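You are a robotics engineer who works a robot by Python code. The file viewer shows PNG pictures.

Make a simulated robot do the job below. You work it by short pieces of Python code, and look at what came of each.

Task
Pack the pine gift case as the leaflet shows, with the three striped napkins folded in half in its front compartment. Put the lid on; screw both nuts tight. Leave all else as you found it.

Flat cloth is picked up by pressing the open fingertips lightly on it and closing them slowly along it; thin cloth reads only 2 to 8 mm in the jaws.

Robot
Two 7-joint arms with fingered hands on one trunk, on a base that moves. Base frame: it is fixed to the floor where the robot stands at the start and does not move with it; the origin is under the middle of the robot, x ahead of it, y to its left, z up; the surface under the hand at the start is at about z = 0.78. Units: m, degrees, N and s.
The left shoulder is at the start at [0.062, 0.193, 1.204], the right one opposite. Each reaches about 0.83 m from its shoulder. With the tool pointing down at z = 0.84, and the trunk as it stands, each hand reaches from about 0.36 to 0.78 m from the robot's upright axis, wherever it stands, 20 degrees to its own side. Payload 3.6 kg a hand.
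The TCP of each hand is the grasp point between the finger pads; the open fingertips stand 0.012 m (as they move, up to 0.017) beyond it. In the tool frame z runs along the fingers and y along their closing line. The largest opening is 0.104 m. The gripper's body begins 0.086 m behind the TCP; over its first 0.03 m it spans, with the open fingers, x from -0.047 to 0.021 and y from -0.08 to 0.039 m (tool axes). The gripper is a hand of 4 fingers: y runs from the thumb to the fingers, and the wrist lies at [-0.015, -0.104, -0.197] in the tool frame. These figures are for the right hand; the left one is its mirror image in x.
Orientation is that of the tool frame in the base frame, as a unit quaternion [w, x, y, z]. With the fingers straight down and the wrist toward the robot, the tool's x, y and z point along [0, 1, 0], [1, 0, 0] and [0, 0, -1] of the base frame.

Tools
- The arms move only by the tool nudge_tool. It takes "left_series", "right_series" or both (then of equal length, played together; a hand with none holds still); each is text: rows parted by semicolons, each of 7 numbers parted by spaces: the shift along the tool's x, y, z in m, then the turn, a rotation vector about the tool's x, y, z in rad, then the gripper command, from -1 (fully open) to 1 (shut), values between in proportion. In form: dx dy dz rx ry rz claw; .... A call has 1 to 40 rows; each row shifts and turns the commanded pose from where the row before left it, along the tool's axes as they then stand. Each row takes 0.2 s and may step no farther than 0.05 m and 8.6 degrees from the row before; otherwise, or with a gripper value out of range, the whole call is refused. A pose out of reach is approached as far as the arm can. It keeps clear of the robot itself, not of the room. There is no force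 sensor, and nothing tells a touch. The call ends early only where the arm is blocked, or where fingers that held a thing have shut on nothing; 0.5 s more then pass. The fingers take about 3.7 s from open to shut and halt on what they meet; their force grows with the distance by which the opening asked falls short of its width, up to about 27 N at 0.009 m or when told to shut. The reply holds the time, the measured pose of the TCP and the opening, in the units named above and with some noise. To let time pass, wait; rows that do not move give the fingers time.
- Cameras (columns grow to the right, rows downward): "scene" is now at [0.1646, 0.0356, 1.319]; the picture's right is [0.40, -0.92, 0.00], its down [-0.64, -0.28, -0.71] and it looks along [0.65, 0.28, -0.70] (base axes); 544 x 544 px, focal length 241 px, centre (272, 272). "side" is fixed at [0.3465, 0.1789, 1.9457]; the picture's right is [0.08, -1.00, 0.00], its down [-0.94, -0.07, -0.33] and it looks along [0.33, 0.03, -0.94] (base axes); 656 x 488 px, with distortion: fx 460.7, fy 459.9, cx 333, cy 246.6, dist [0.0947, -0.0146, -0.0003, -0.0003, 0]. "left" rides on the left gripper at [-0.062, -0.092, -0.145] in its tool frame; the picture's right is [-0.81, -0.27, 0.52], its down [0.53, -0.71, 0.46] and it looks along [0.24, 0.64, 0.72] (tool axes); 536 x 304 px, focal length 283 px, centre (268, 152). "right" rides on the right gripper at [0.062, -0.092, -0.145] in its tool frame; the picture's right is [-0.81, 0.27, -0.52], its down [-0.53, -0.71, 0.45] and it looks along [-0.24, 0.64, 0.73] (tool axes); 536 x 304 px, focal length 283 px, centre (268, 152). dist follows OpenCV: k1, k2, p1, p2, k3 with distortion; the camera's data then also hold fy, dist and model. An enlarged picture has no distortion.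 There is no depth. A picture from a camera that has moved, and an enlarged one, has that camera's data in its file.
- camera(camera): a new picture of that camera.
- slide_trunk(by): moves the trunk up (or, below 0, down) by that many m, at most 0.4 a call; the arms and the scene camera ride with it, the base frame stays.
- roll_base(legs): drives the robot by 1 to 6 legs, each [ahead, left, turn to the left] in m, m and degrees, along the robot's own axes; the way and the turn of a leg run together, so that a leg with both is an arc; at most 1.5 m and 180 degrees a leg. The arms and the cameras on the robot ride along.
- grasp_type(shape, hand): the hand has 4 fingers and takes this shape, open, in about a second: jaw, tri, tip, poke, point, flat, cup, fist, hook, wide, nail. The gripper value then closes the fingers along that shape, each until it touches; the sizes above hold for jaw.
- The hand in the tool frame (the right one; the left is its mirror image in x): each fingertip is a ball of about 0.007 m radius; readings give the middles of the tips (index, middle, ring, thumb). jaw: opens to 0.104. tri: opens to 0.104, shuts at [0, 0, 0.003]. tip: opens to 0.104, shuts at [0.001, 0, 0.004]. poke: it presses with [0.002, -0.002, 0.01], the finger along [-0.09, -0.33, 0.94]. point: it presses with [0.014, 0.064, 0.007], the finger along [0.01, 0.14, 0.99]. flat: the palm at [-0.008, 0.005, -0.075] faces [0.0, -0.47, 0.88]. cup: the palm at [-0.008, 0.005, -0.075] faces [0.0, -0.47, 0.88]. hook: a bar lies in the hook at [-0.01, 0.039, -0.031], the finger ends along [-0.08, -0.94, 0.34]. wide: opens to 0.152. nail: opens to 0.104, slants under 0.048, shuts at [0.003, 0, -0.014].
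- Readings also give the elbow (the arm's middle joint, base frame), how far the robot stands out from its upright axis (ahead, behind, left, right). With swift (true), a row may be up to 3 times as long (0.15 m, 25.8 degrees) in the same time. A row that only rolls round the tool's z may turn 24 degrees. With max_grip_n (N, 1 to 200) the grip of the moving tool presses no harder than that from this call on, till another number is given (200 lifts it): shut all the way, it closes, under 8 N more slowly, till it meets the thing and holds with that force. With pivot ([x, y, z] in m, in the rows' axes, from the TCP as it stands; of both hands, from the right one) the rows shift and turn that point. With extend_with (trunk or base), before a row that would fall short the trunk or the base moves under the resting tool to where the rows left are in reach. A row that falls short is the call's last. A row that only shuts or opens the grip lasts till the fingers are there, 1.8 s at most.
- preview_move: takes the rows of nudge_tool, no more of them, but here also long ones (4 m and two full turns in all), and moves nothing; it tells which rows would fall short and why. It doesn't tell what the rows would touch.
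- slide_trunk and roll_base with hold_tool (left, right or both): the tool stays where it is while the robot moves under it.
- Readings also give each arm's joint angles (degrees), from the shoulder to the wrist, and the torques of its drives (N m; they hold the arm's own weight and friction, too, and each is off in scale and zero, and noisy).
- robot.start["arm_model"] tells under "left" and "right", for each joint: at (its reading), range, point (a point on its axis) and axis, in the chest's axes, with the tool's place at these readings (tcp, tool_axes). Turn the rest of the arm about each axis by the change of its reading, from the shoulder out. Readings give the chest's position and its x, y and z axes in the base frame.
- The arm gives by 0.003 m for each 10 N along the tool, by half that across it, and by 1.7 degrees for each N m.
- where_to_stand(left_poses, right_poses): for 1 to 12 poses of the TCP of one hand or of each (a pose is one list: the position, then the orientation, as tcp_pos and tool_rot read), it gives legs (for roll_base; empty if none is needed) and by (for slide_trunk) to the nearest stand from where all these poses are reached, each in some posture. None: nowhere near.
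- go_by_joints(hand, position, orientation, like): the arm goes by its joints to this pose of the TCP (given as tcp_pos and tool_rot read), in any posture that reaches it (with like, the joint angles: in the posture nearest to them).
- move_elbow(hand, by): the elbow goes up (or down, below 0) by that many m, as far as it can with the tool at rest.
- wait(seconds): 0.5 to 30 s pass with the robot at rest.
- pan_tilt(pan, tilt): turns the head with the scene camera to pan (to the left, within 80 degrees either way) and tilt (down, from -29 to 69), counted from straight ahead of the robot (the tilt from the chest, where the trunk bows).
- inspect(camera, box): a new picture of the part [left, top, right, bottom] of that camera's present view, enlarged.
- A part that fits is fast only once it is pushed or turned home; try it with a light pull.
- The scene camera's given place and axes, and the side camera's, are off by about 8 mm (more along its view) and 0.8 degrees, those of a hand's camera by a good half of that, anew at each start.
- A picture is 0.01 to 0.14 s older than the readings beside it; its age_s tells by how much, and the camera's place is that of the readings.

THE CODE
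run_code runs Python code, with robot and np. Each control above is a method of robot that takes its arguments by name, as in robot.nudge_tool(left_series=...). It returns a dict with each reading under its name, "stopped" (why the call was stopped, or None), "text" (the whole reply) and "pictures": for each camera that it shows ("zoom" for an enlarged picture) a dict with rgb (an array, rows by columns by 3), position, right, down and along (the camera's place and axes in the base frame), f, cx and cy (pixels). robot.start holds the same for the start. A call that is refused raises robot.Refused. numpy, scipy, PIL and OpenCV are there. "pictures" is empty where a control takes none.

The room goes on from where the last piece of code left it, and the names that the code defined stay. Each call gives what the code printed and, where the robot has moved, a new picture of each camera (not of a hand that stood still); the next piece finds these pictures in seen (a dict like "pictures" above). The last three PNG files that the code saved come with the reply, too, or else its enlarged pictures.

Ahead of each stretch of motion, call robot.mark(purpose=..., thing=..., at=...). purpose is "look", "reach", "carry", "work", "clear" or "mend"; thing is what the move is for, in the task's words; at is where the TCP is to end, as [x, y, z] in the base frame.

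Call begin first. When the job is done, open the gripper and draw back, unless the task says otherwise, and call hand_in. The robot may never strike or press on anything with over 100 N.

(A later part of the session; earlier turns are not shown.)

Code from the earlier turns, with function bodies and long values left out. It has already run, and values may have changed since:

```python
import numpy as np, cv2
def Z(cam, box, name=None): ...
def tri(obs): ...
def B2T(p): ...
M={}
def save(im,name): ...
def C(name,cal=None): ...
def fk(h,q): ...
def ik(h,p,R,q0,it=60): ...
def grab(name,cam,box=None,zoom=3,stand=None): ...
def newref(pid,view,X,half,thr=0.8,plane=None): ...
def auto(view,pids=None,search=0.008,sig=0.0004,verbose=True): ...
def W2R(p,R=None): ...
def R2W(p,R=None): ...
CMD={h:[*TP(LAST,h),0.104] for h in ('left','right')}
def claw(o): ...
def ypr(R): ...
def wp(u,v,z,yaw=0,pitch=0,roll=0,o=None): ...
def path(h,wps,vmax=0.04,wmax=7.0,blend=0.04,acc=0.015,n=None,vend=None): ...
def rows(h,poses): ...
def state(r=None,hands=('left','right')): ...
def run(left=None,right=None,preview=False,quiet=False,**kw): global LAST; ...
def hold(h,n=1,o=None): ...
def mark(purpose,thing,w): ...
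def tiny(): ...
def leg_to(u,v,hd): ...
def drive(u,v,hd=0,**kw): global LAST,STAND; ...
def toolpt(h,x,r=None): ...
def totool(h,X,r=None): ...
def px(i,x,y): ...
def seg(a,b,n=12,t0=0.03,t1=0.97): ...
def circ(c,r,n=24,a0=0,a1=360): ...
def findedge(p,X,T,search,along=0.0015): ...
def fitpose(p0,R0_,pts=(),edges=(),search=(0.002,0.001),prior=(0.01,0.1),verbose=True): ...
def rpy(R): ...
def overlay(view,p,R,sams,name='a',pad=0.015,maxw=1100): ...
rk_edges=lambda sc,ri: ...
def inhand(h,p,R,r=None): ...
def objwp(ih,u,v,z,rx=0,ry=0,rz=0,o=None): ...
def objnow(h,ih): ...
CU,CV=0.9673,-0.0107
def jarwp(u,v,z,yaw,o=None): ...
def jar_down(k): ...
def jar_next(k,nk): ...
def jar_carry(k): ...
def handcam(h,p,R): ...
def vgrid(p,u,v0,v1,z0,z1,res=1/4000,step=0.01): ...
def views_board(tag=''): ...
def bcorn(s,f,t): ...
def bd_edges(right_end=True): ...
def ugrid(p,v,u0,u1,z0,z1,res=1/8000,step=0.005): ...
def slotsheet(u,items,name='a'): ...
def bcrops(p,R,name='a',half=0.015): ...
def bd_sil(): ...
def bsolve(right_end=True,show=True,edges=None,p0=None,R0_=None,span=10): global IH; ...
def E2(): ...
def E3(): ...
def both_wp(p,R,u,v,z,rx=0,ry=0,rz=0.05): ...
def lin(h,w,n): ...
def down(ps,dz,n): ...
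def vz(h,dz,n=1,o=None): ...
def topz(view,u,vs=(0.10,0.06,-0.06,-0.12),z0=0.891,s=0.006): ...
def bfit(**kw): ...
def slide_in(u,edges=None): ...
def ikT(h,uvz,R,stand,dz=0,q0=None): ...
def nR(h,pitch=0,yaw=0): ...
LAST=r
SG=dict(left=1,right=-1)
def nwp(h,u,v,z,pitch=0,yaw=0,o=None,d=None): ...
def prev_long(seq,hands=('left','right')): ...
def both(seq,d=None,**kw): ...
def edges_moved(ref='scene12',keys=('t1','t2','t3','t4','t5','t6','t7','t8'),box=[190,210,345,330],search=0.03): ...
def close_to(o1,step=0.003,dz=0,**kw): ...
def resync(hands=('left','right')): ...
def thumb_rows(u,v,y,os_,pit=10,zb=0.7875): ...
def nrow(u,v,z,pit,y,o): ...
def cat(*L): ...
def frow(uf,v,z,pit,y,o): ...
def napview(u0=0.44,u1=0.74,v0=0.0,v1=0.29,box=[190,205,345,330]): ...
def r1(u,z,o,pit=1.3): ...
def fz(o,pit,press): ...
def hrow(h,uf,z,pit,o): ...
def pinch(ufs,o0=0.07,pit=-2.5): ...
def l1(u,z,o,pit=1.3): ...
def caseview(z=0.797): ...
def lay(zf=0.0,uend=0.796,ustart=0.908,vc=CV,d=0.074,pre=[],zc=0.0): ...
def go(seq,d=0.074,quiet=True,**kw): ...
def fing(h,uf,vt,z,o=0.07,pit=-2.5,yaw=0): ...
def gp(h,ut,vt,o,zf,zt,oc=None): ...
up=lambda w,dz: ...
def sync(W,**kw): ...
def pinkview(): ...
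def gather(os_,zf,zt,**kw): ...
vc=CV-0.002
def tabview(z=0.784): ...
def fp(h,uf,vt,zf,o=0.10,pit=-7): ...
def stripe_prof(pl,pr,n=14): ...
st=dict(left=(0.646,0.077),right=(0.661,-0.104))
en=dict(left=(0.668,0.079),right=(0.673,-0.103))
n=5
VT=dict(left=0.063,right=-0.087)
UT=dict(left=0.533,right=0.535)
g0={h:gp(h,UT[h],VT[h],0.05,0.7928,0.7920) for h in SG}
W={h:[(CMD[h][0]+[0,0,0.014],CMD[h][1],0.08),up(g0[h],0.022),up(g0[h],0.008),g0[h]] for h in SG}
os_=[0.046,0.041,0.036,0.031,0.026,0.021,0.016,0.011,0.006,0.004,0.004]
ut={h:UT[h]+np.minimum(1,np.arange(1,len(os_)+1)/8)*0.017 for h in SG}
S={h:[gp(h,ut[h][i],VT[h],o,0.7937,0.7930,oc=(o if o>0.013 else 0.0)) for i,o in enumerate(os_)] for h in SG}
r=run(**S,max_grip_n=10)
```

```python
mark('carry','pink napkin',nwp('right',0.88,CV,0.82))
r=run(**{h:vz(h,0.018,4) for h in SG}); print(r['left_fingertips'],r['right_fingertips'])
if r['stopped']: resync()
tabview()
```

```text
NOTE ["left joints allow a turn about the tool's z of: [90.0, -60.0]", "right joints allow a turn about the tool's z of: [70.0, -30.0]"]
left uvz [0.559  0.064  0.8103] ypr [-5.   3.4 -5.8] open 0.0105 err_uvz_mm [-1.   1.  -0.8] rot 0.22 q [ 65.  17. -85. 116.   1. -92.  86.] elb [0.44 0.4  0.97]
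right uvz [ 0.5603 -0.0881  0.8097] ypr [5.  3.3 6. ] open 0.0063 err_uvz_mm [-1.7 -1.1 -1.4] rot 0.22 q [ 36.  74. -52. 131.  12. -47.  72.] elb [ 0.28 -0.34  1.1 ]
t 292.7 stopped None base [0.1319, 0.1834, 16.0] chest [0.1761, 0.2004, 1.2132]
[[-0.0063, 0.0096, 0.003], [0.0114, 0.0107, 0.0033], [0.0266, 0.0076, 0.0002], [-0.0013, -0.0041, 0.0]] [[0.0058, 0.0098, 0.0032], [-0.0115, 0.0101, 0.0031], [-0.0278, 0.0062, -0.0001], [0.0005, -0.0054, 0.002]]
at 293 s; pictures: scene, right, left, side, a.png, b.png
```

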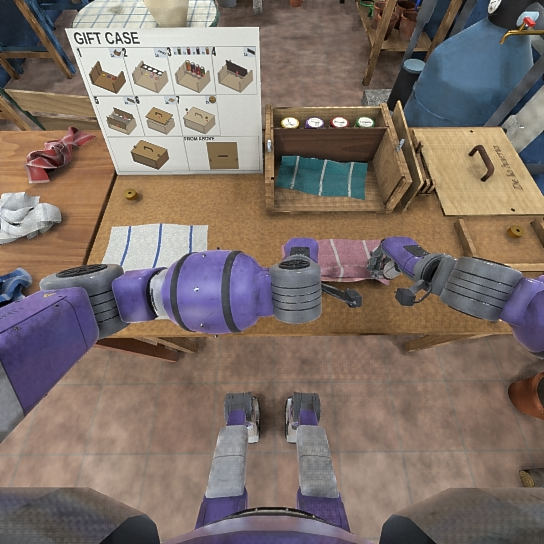

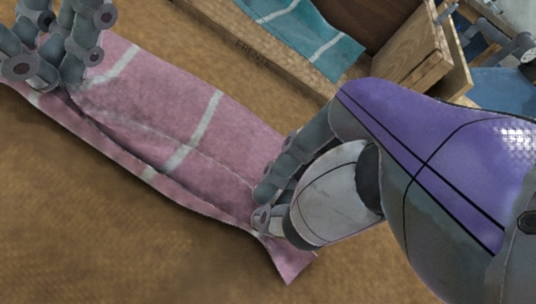

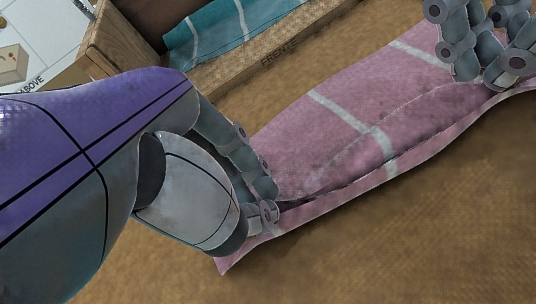

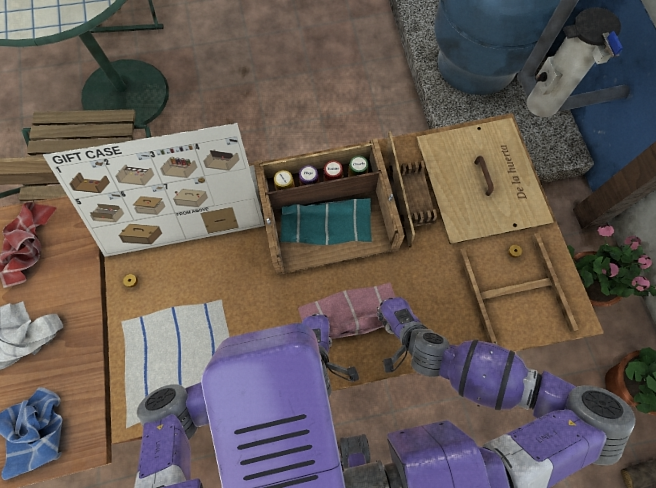

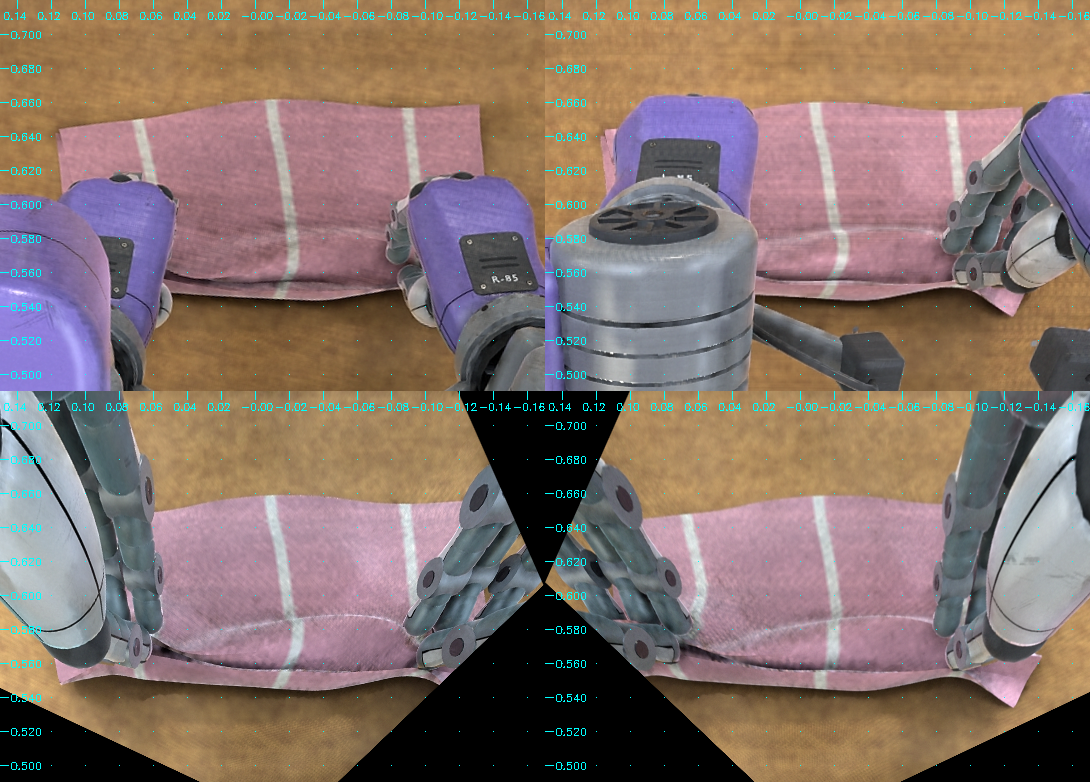

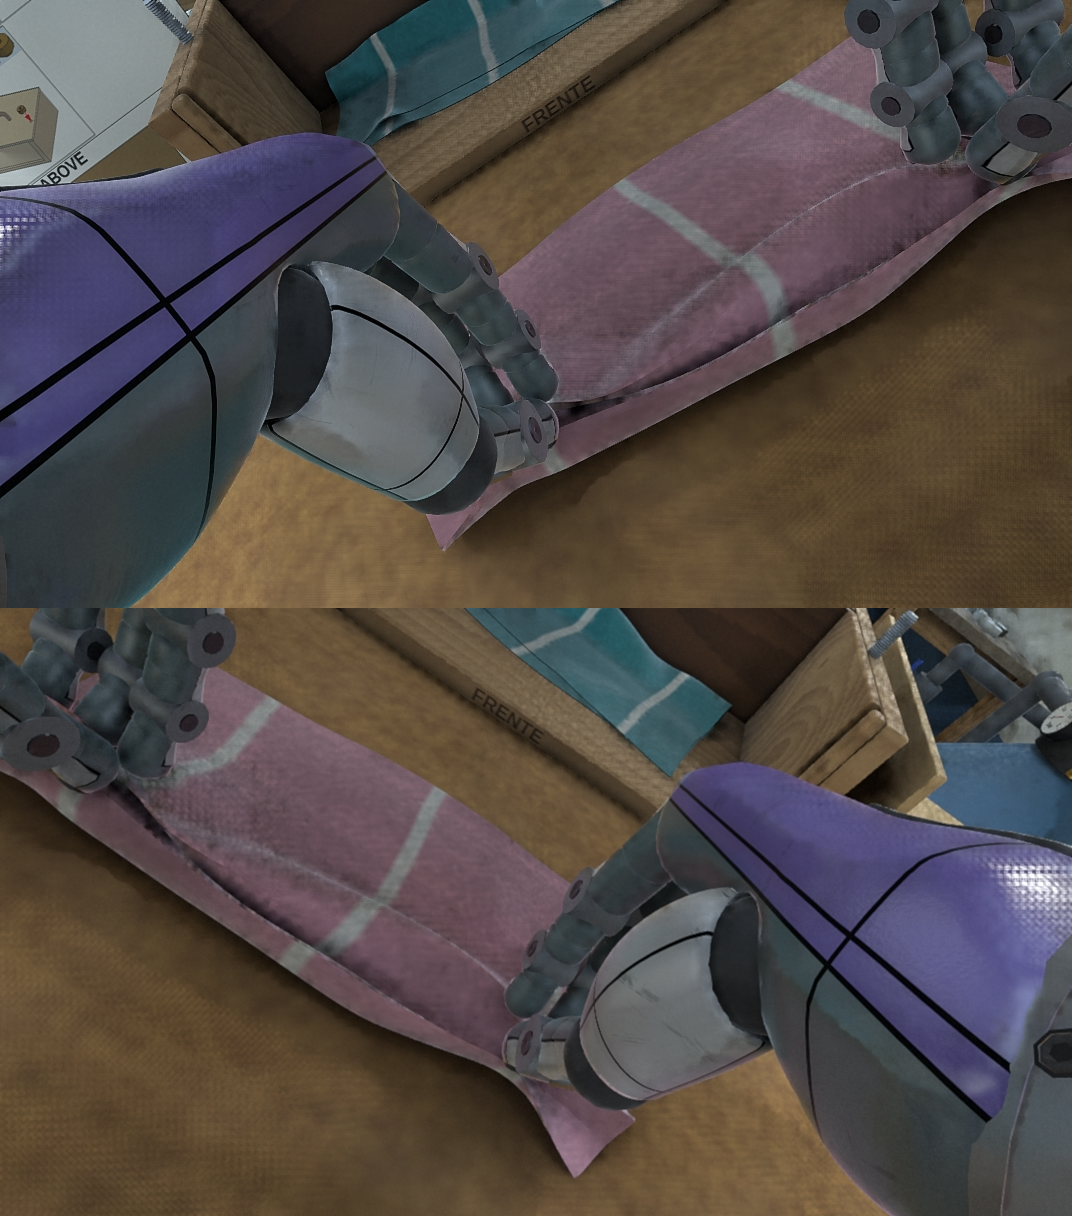

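```python
ok=go([(0.575,vc,0.86,8,0,0.0),(0.615,vc,0.895,14,0,0.0),(0.675,vc,0.905,18,0,0.0)],d=0.075,acc=0.004,vmax=0.015,blend=0.03,quiet=False)
grab('ln','left',None,2); grab('rn','right',None,2); grab('sn','scene',[250,150,440,280],4)
save(np.vstack([M['ln']['rgb'],M['rn']['rgb']]),'b')
save(np.vstack([vgrid(C(v),0.685,-0.17,0.15,0.76,0.94,1/2400,0.02) for v in ('ln','rn','sn')]),'a')
```

```text
NOTE ["left joints allow a turn about the tool's z of: [90.0, -60.0]", "right joints allow a turn about the tool's z of: [70.0, -30.0]", 'stopped in row 1 (right hand): the held thing left the tool; the commanded pose is now the measured one']
left uvz [0.5605 0.0639 0.8125] ypr [-5.   3.5 -5.9] open 0.0105 err_uvz_mm [-114.5    1.6  -92.5] rot 14.52 q [ 66.  17. -86. 117.   2. -92.  86.] elb [0.45 0.4  0.97]
right uvz [ 0.5615 -0.088   0.8114] ypr [5.  3.8 5.9] open 0.0 err_uvz_mm [-113.5   -0.3  -93.6] rot 14.24 q [ 36.  74. -52. 131.  12. -47.  73.] elb [ 0.28 -0.34  1.1 ]
t 293.4 stopped stopped in row 1 (right hand): the held thing left the tool; the commanded pose is now the measured one base [0.1319, 0.1834, 16.0] chest [0.1762, 0.2004, 1.2128]
STOP stopped in row 1 (right hand): the held thing left the tool; the commanded pose is now the measured one
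at 293 s; pictures: scene, side, b.png, a.png
```

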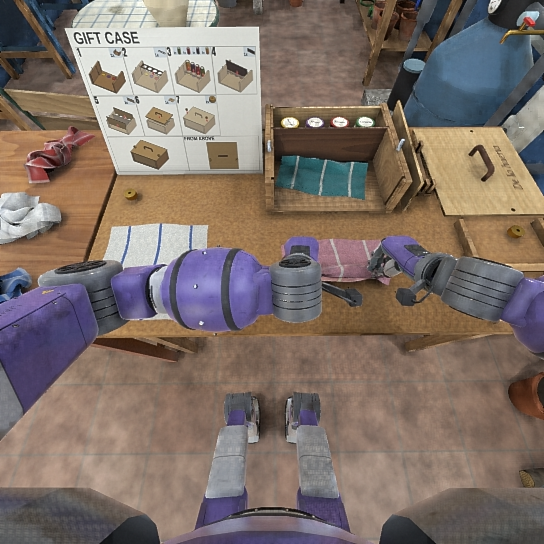

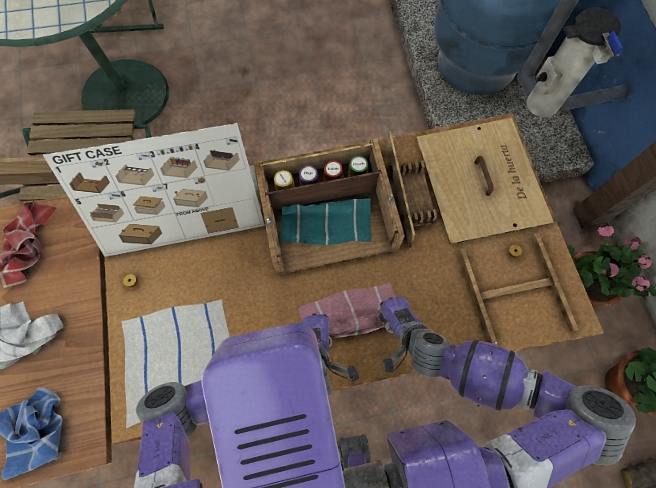

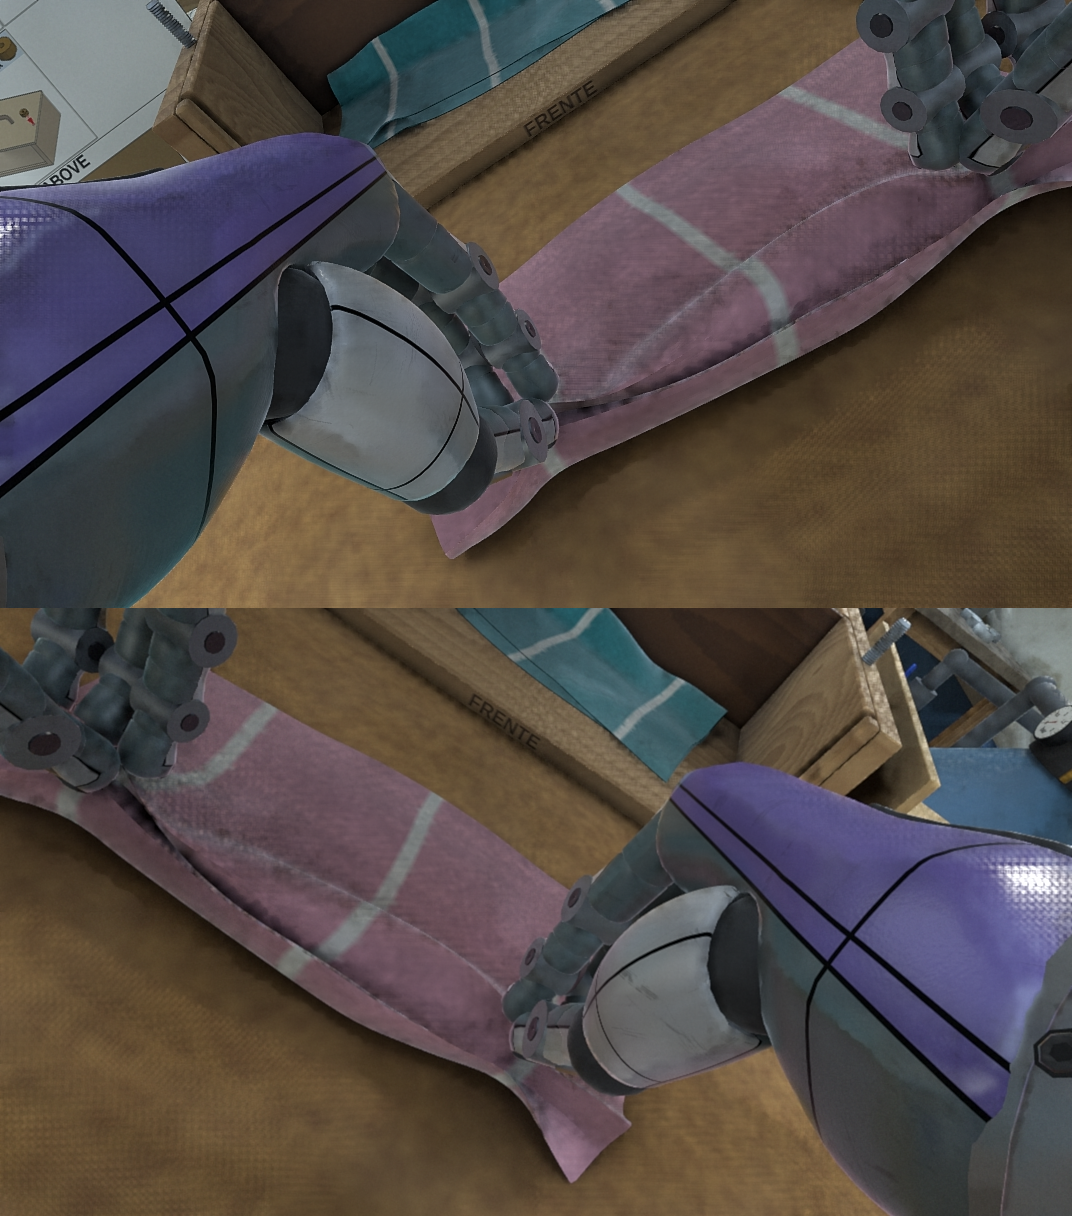

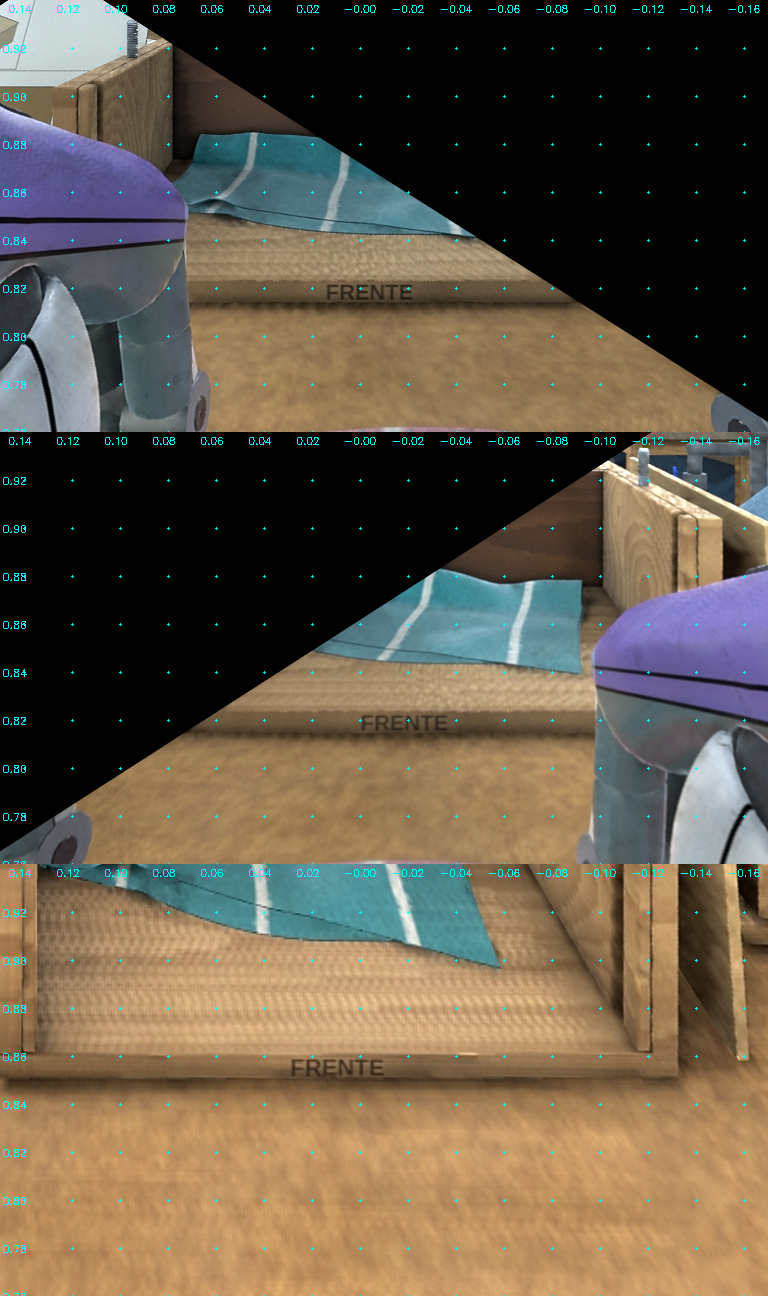

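```python
a=Z('left',[430,30,536,130]); save(np.clip(a['rgb']*1.8,0,255).astype(np.uint8),'a')
b=Z('right',[0,30,106,130]); save(np.clip(b['rgb']*1.8,0,255).astype(np.uint8),'b')
c=Z('scene',[355,240,405,290],'c')
L_,R_=C('ln'),C('rn')
for n,a,b in [('fold c',(790,362),(292,366)),('fold r',(998,197),(512,473)),('fold l',(556,468),(68,214)),('ridge c',(742,262),(372,303)),('r stripe top',(1000,182),(522,458))]:
    X,e=tri([(L_,*a),(R_,*b)]); print(n,B2T(X),np.round(e,4))
print(LAST['right_fingertips'],LAST['left_fingertips'])
```

```text
fold c [ 0.5471 -0.0136  0.7813] [0.0008 0.0008]
fold r [ 0.5573 -0.0951  0.781 ] [0.001 0.001]
fold l [0.5526 0.0678 0.785 ] [0.0013 0.0013]
ridge c [ 0.5807 -0.0218  0.7904] [0.0011 0.0011]
r stripe top [ 0.5577 -0.094   0.7896] [0.0003 0.0003]
[[0.0064, 0.0063, 0.0038], [-0.0103, 0.0053, 0.0028], [-0.0285, 0.0045, 0.0002], [-0.0012, -0.0025, 0.0021]] [[-0.0063, 0.0096, 0.003], [0.0114, 0.0107, 0.0033], [0.0266, 0.0076, 0.0002], [-0.0013, -0.0041, 0.0]]
at 293 s; pictures: a.png, b.png, c.png
```

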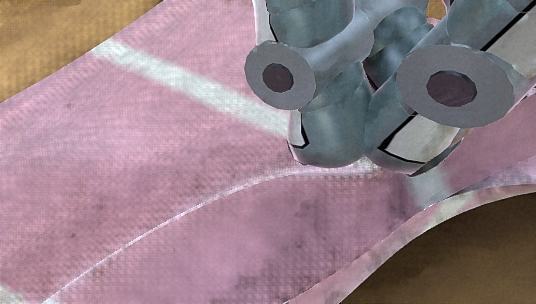

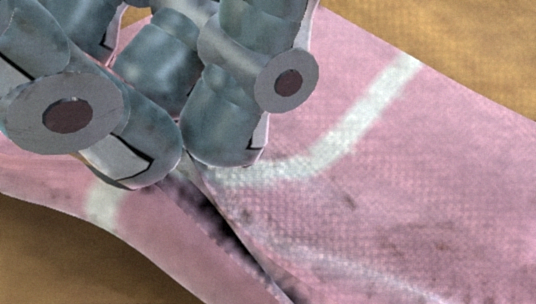

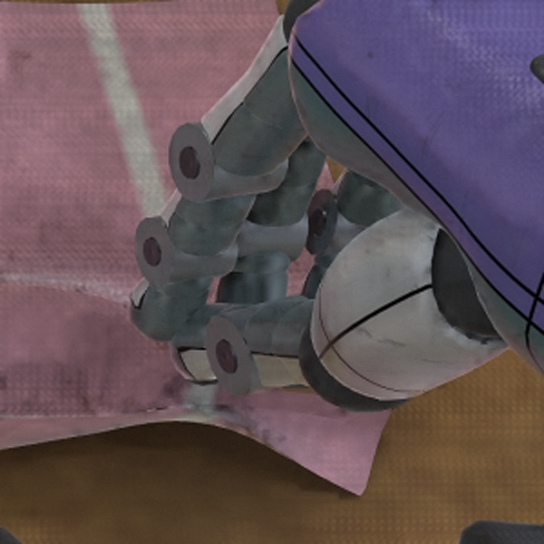

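```python
mark('mend','pink napkin',nwp('right',0.605,vc,0.792))
st=dict(left=(0.578,0.063),right=(0.587,-0.087)); en=dict(left=(0.644,0.063),right=(0.647,-0.087)); O=0.066
S={h:lin(h,up(fp(h,*st[h],0.81,O,0),0.004),9) for h in SG}
for h in SG: S[h]+=[fp(h,*st[h],z,O,0) for z in (0.808,0.801,0.796,0.7935,0.7927)]
n=11
for h in SG: S[h]+=[fp(h,*(np.array(st[h])+(np.array(en[h])-st[h])*k/n),0.7927,O,0) for k in range(1,n+1)]
r=run(**S,preview=True)
if 'every row is in reach' in r['text']:
    r=run(**S); print(r['left_fingertips'],r['right_fingertips'])
    if r['stopped']: resync()
    tabview()
```

```text
25 rows; every row is in reach
left fingertips at the last pose, as now bent (base frame): [[0.571, 0.227, 0.791], [0.569, 0.244, 0.789], [0.563, 0.259, 0.79], [0.556, 0.229, 0.793]]
right fingertips at the last pose, as now bent (base frame): [[0.608, 0.096, 0.79], [0.614, 0.08, 0.789], [0.619, 0.064, 0.79], [0.603, 0.087, 0.791]]
NOTE ["left joints allow a turn about the tool's z of: [70.0, -100.0]", "right joints allow a turn about the tool's z of: [120.0, -30.0]"]
left uvz [0.6025 0.063  0.7939] ypr [-5.   0.3 -6.1] open 0.066 err_uvz_mm [-0.5  0.   1.2] rot 0.31 q [ 68.  16. -83. 107.   9. -84.  83.] elb [0.46 0.39 0.98]
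right uvz [ 0.605  -0.0871  0.7937] ypr [5.  0.1 6. ] open 0.067 err_uvz_mm [-1.  -0.1  1. ] rot 0.07 q [ 44.  66. -53. 121.  25. -49.  60.] elb [ 0.31 -0.33  1.07]
t 299.0 stopped None base [0.1319, 0.1834, 16.0] chest [0.1759, 0.2005, 1.2125]
[[-0.0061, 0.0404, 0.0044], [0.0114, 0.0407, 0.0049], [0.028, 0.0406, 0.0004], [0.001, -0.0406, 0.0027]] [[0.0065, 0.0401, 0.0033], [-0.0109, 0.0414, 0.0036], [-0.0279, 0.0403, 0.0004], [-0.0004, -0.0404, 0.0032]]
at 299 s; pictures: scene, right, left, side, a.png, b.png
```

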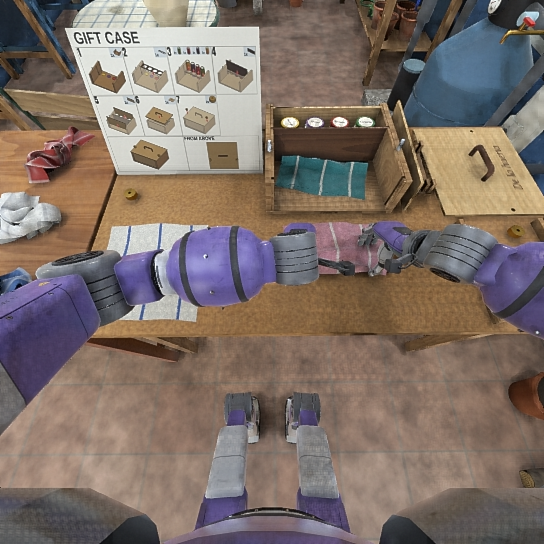

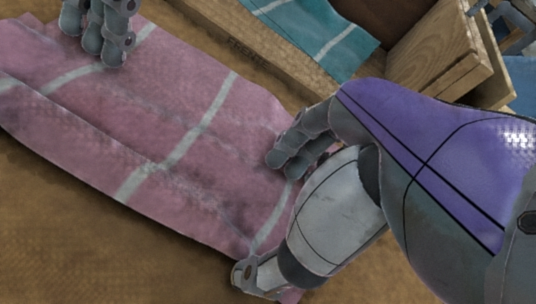

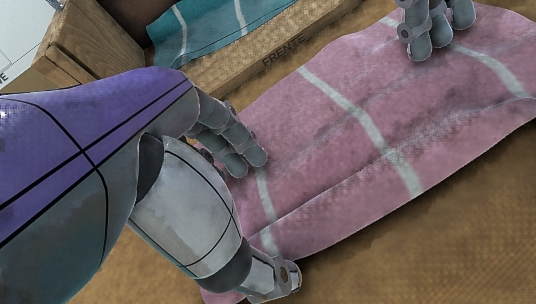

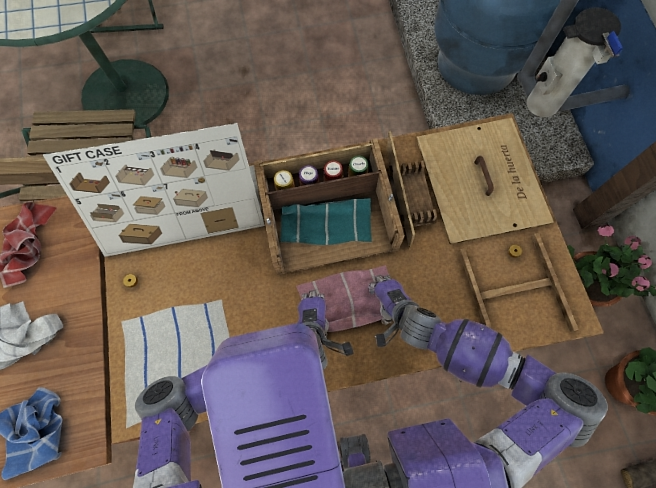

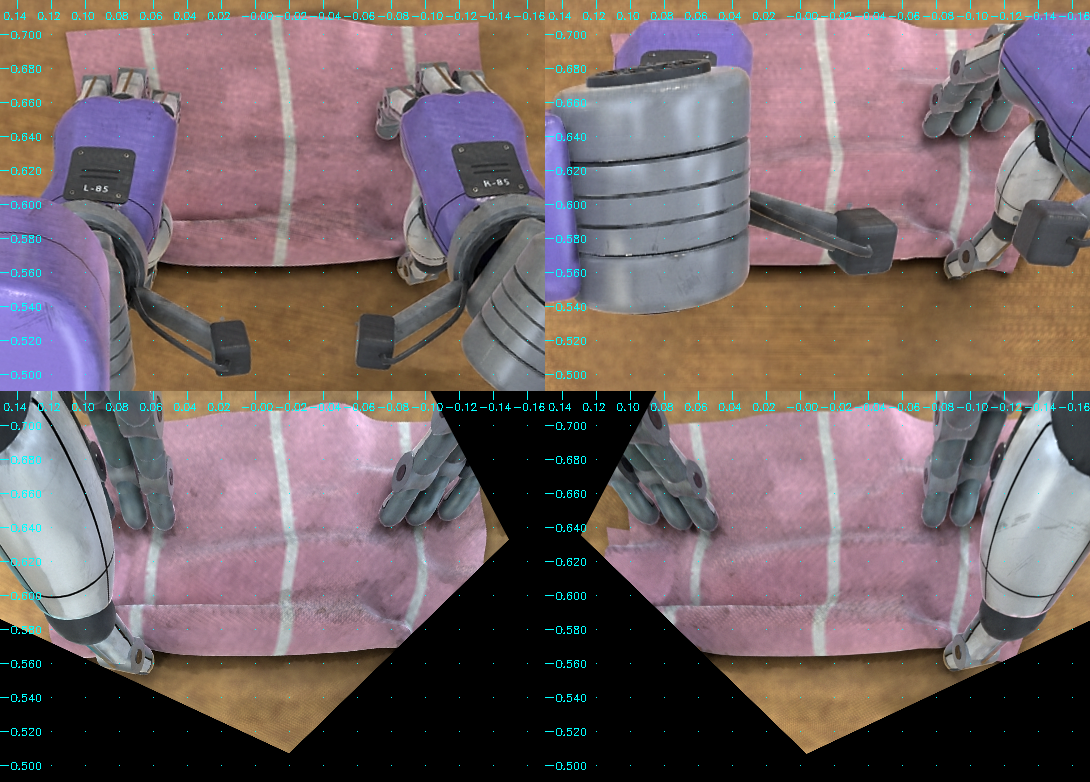

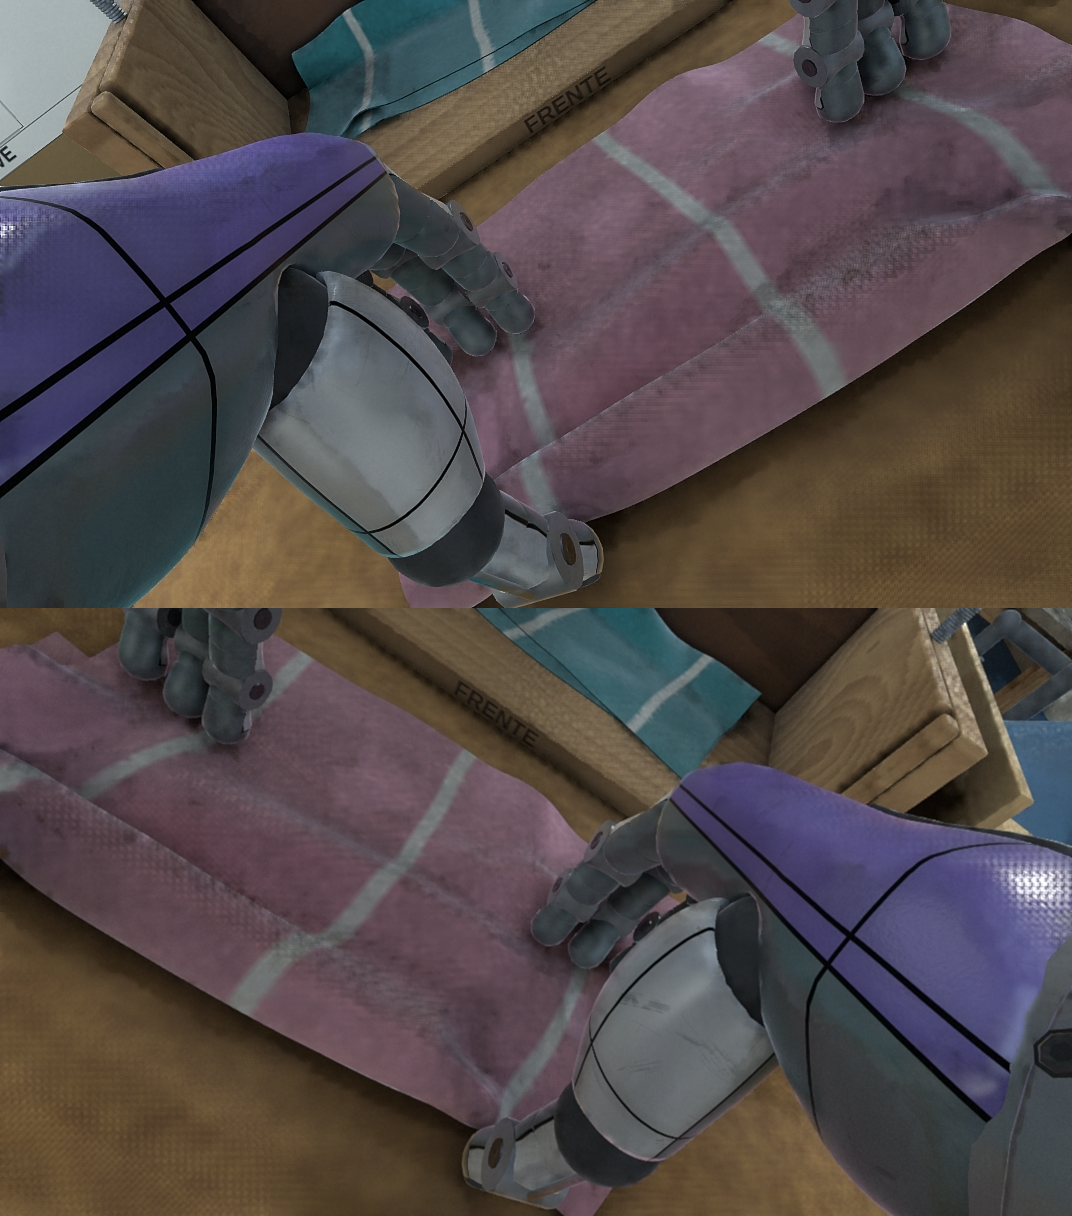

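```python
mark('work','pink napkin',gp('right',0.566,VT['right'],0.004,0.793,0.793))
UT=dict(left=0.563,right=0.566)
os_=[0.066]+list(np.arange(0.062,0.02,-0.0045))
S={h:[gp(h,UT[h],VT[h],float(o),0.7932,0.7926,oc=float(o)-0.003) for o in os_] for h in SG}
r=run(**S,max_grip_n=10); print(r['left_fingertips'],r['right_fingertips'])
if r['stopped']: resync()
tabview()
```

```text
NOTE ["left joints allow a turn about the tool's z of: [90.0, -50.0]", "right joints allow a turn about the tool's z of: [80.0, -30.0]"]
left uvz [0.5822 0.0631 0.7929] ypr [-5.   3.6 -5.8] open 0.0215 err_uvz_mm [0.5 0.1 0.8] rot 0.19 q [ 65.  17. -85. 111.   2. -86.  85.] elb [0.45 0.4  0.97]
right uvz [ 0.5847 -0.0874  0.7926] ypr [5.  3.5 6.1] open 0.022 err_uvz_mm [-0.1 -0.4  0.5] rot 0.12 q [ 37.  69. -51. 125.  15. -46.  67.] elb [ 0.29 -0.33  1.08]
t 301.7 stopped None base [0.1319, 0.1834, 16.0] chest [0.1763, 0.2005, 1.2125]
[[-0.0064, 0.0176, 0.0042], [0.0109, 0.0199, 0.0038], [0.0275, 0.0176, 0.0004], [-0.0001, -0.0179, 0.0024]] [[0.0065, 0.013, 0.0015], [-0.0113, 0.0184, 0.0018], [-0.0282, 0.0158, 0.0002], [0.0006, -0.006, -0.0011]]
at 302 s; pictures: scene, right, left, side, a.png, b.png
```

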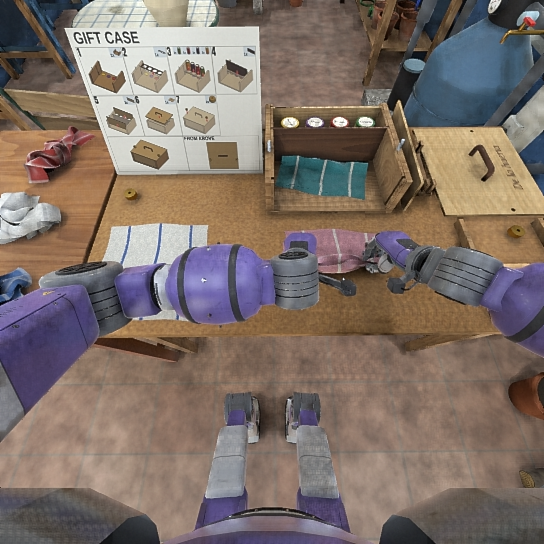

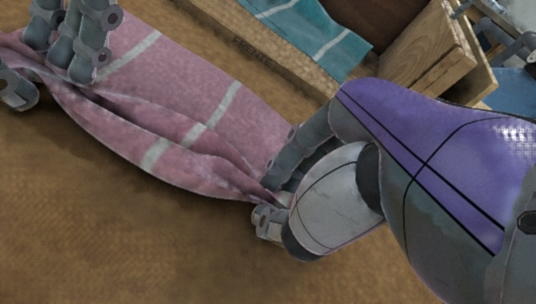

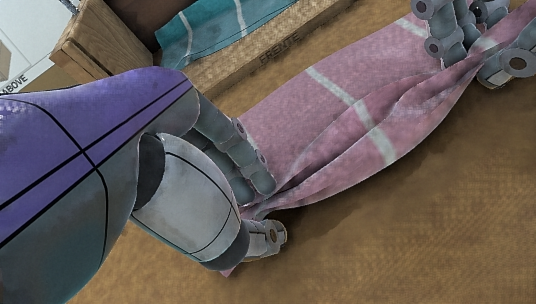

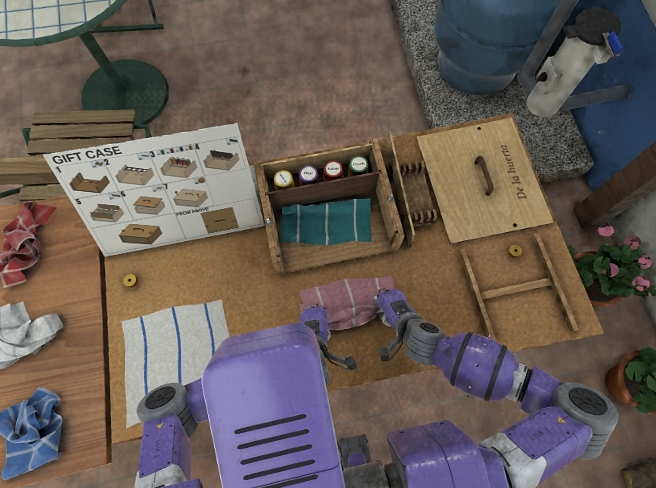

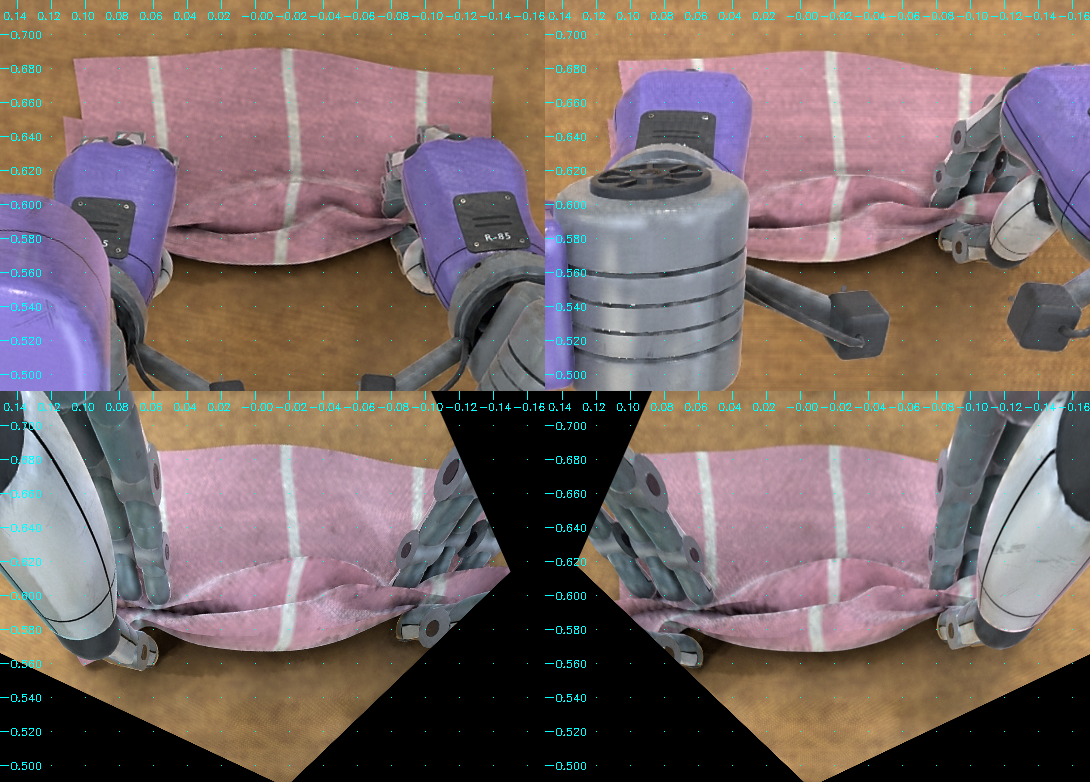

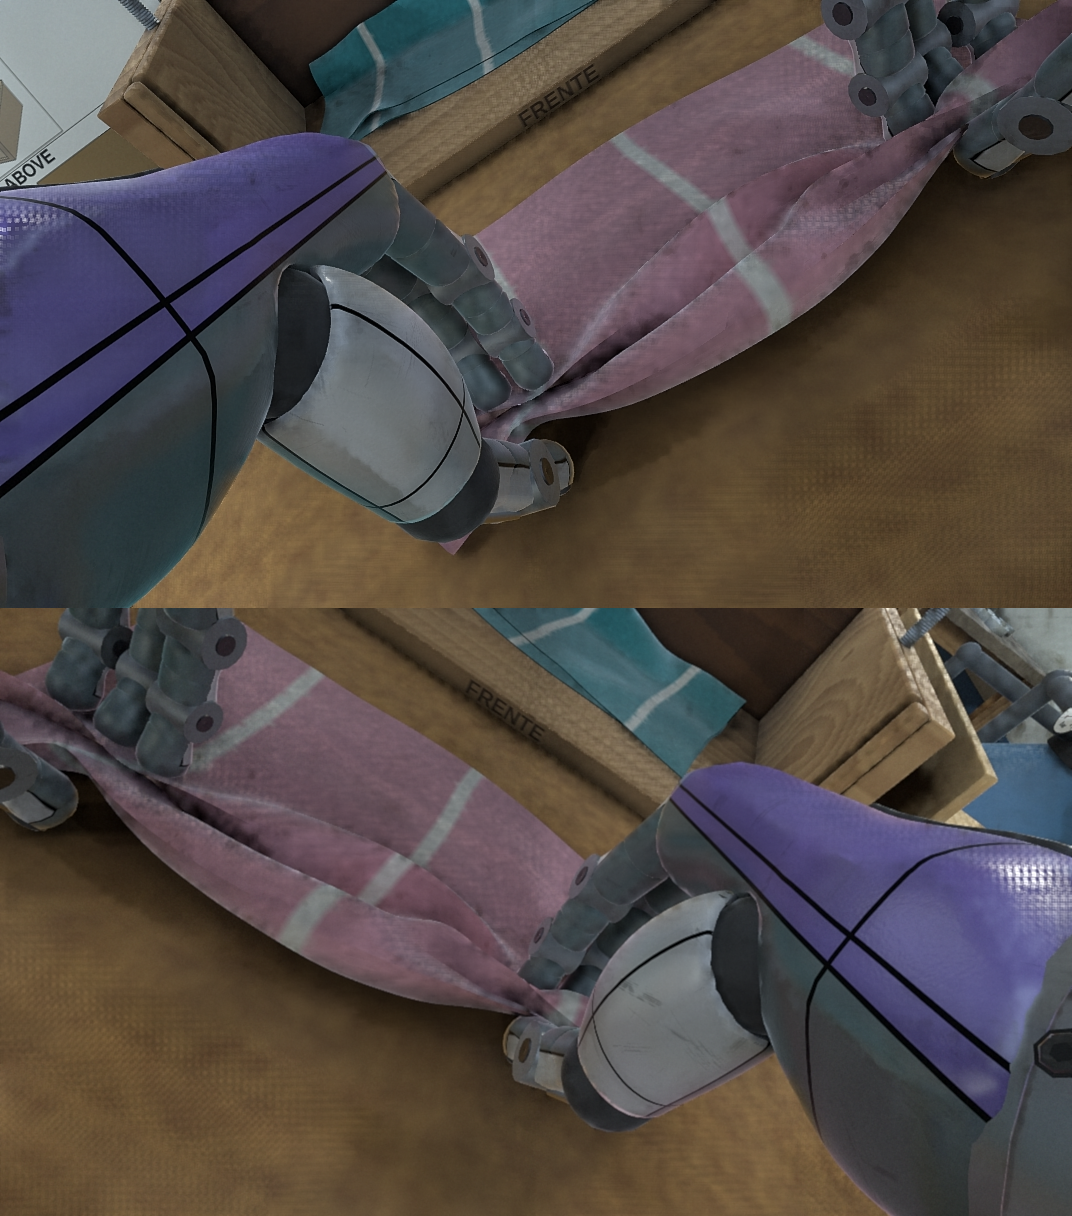

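```python
tc=dict(left=[0.584,0.586,0.588,0.588,0.588],right=[0.586,0.587,0.588,0.588,0.588]); oc=[0.016,0.0,0.0,0.0,0.0]
S={h:[(*nwp(h,u_,VT[h],0.7921,3.5,0,None,0.0)[:2],o) for u_,o in zip(tc[h],oc)] for h in SG}
r=run(**S,max_grip_n=12); print(r['left_fingertips'],r['right_fingertips'])
if r['stopped']: resync()
else:
    mark('carry','pink napkin',nwp('right',0.88,CV,0.82))
    r=run(**{h:vz(h,0.03,5) for h in SG}); print(r['left_fingertips'],r['right_fingertips'])
    if r['stopped']: resync()
tabview()
```

```text
NOTE ["left joints allow a turn about the tool's z of: [90.0, -50.0]", "right joints allow a turn about the tool's z of: [80.0, -30.0]"]
left uvz [0.5882 0.063  0.7931] ypr [-5.   3.6 -5.8] open 0.011 err_uvz_mm [0.2 0.  1. ] rot 0.19 q [ 66.  17. -84. 110.   3. -86.  85.] elb [0.45 0.4  0.97]
right uvz [ 0.5878 -0.0874  0.7938] ypr [5.  3.5 6. ] open 0.0147 err_uvz_mm [-0.2 -0.4  1.7] rot 0.06 q [ 37.  69. -51. 124.  16. -46.  67.] elb [ 0.29 -0.33  1.08]
t 303.9 stopped None base [0.1319, 0.1834, 16.0] chest [0.1761, 0.2005, 1.2125]
[[-0.0057, 0.0106, 0.0024], [0.0115, 0.0107, 0.0032], [0.0283, 0.0097, -0.0006], [-0.0012, -0.0051, 0.0004]] [[0.0053, 0.0118, 0.0033], [-0.0109, 0.0139, 0.0027], [-0.0288, 0.0109, 0.0008], [0.0006, -0.0053, 0.0012]]
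NOTE ["left joints allow a turn about the tool's z of: [80.0, -40.0]", "right joints allow a turn about the tool's z of: [70.0, -30.0]"]
left uvz [0.5884 0.0629 0.8232] ypr [-5.   3.6 -5.8] open 0.0075 err_uvz_mm [ 0.4 -0.1  1.1] rot 0.19 q [ 68.  17. -83. 114.   6. -90.  84.] elb [0.46 0.4  0.98]
right uvz [ 0.5877 -0.0871  0.8234] ypr [5.1 3.4 6. ] open 0.0115 err_uvz_mm [-0.3 -0.1  1.3] rot 0.14 q [ 39.  71. -49. 129.  20. -49.  66.] elb [ 0.29 -0.34  1.09]
t 305.3 stopped None base [0.1319, 0.1834, 16.0] chest [0.1762, 0.2004, 1.2128]
[[-0.006, 0.0109, 0.0036], [0.011, 0.0094, 0.0023], [0.0285, 0.0056, 0.0003], [-0.0015, -0.0057, 0.0009]] [[0.0071, 0.0126, 0.0031], [-0.0109, 0.0127, 0.0034], [-0.0273, 0.0087, -0.0002], [-0.0004, -0.0027, 0.0001]]
at 306 s; pictures: scene, right, left, side, a.png, b.png
```

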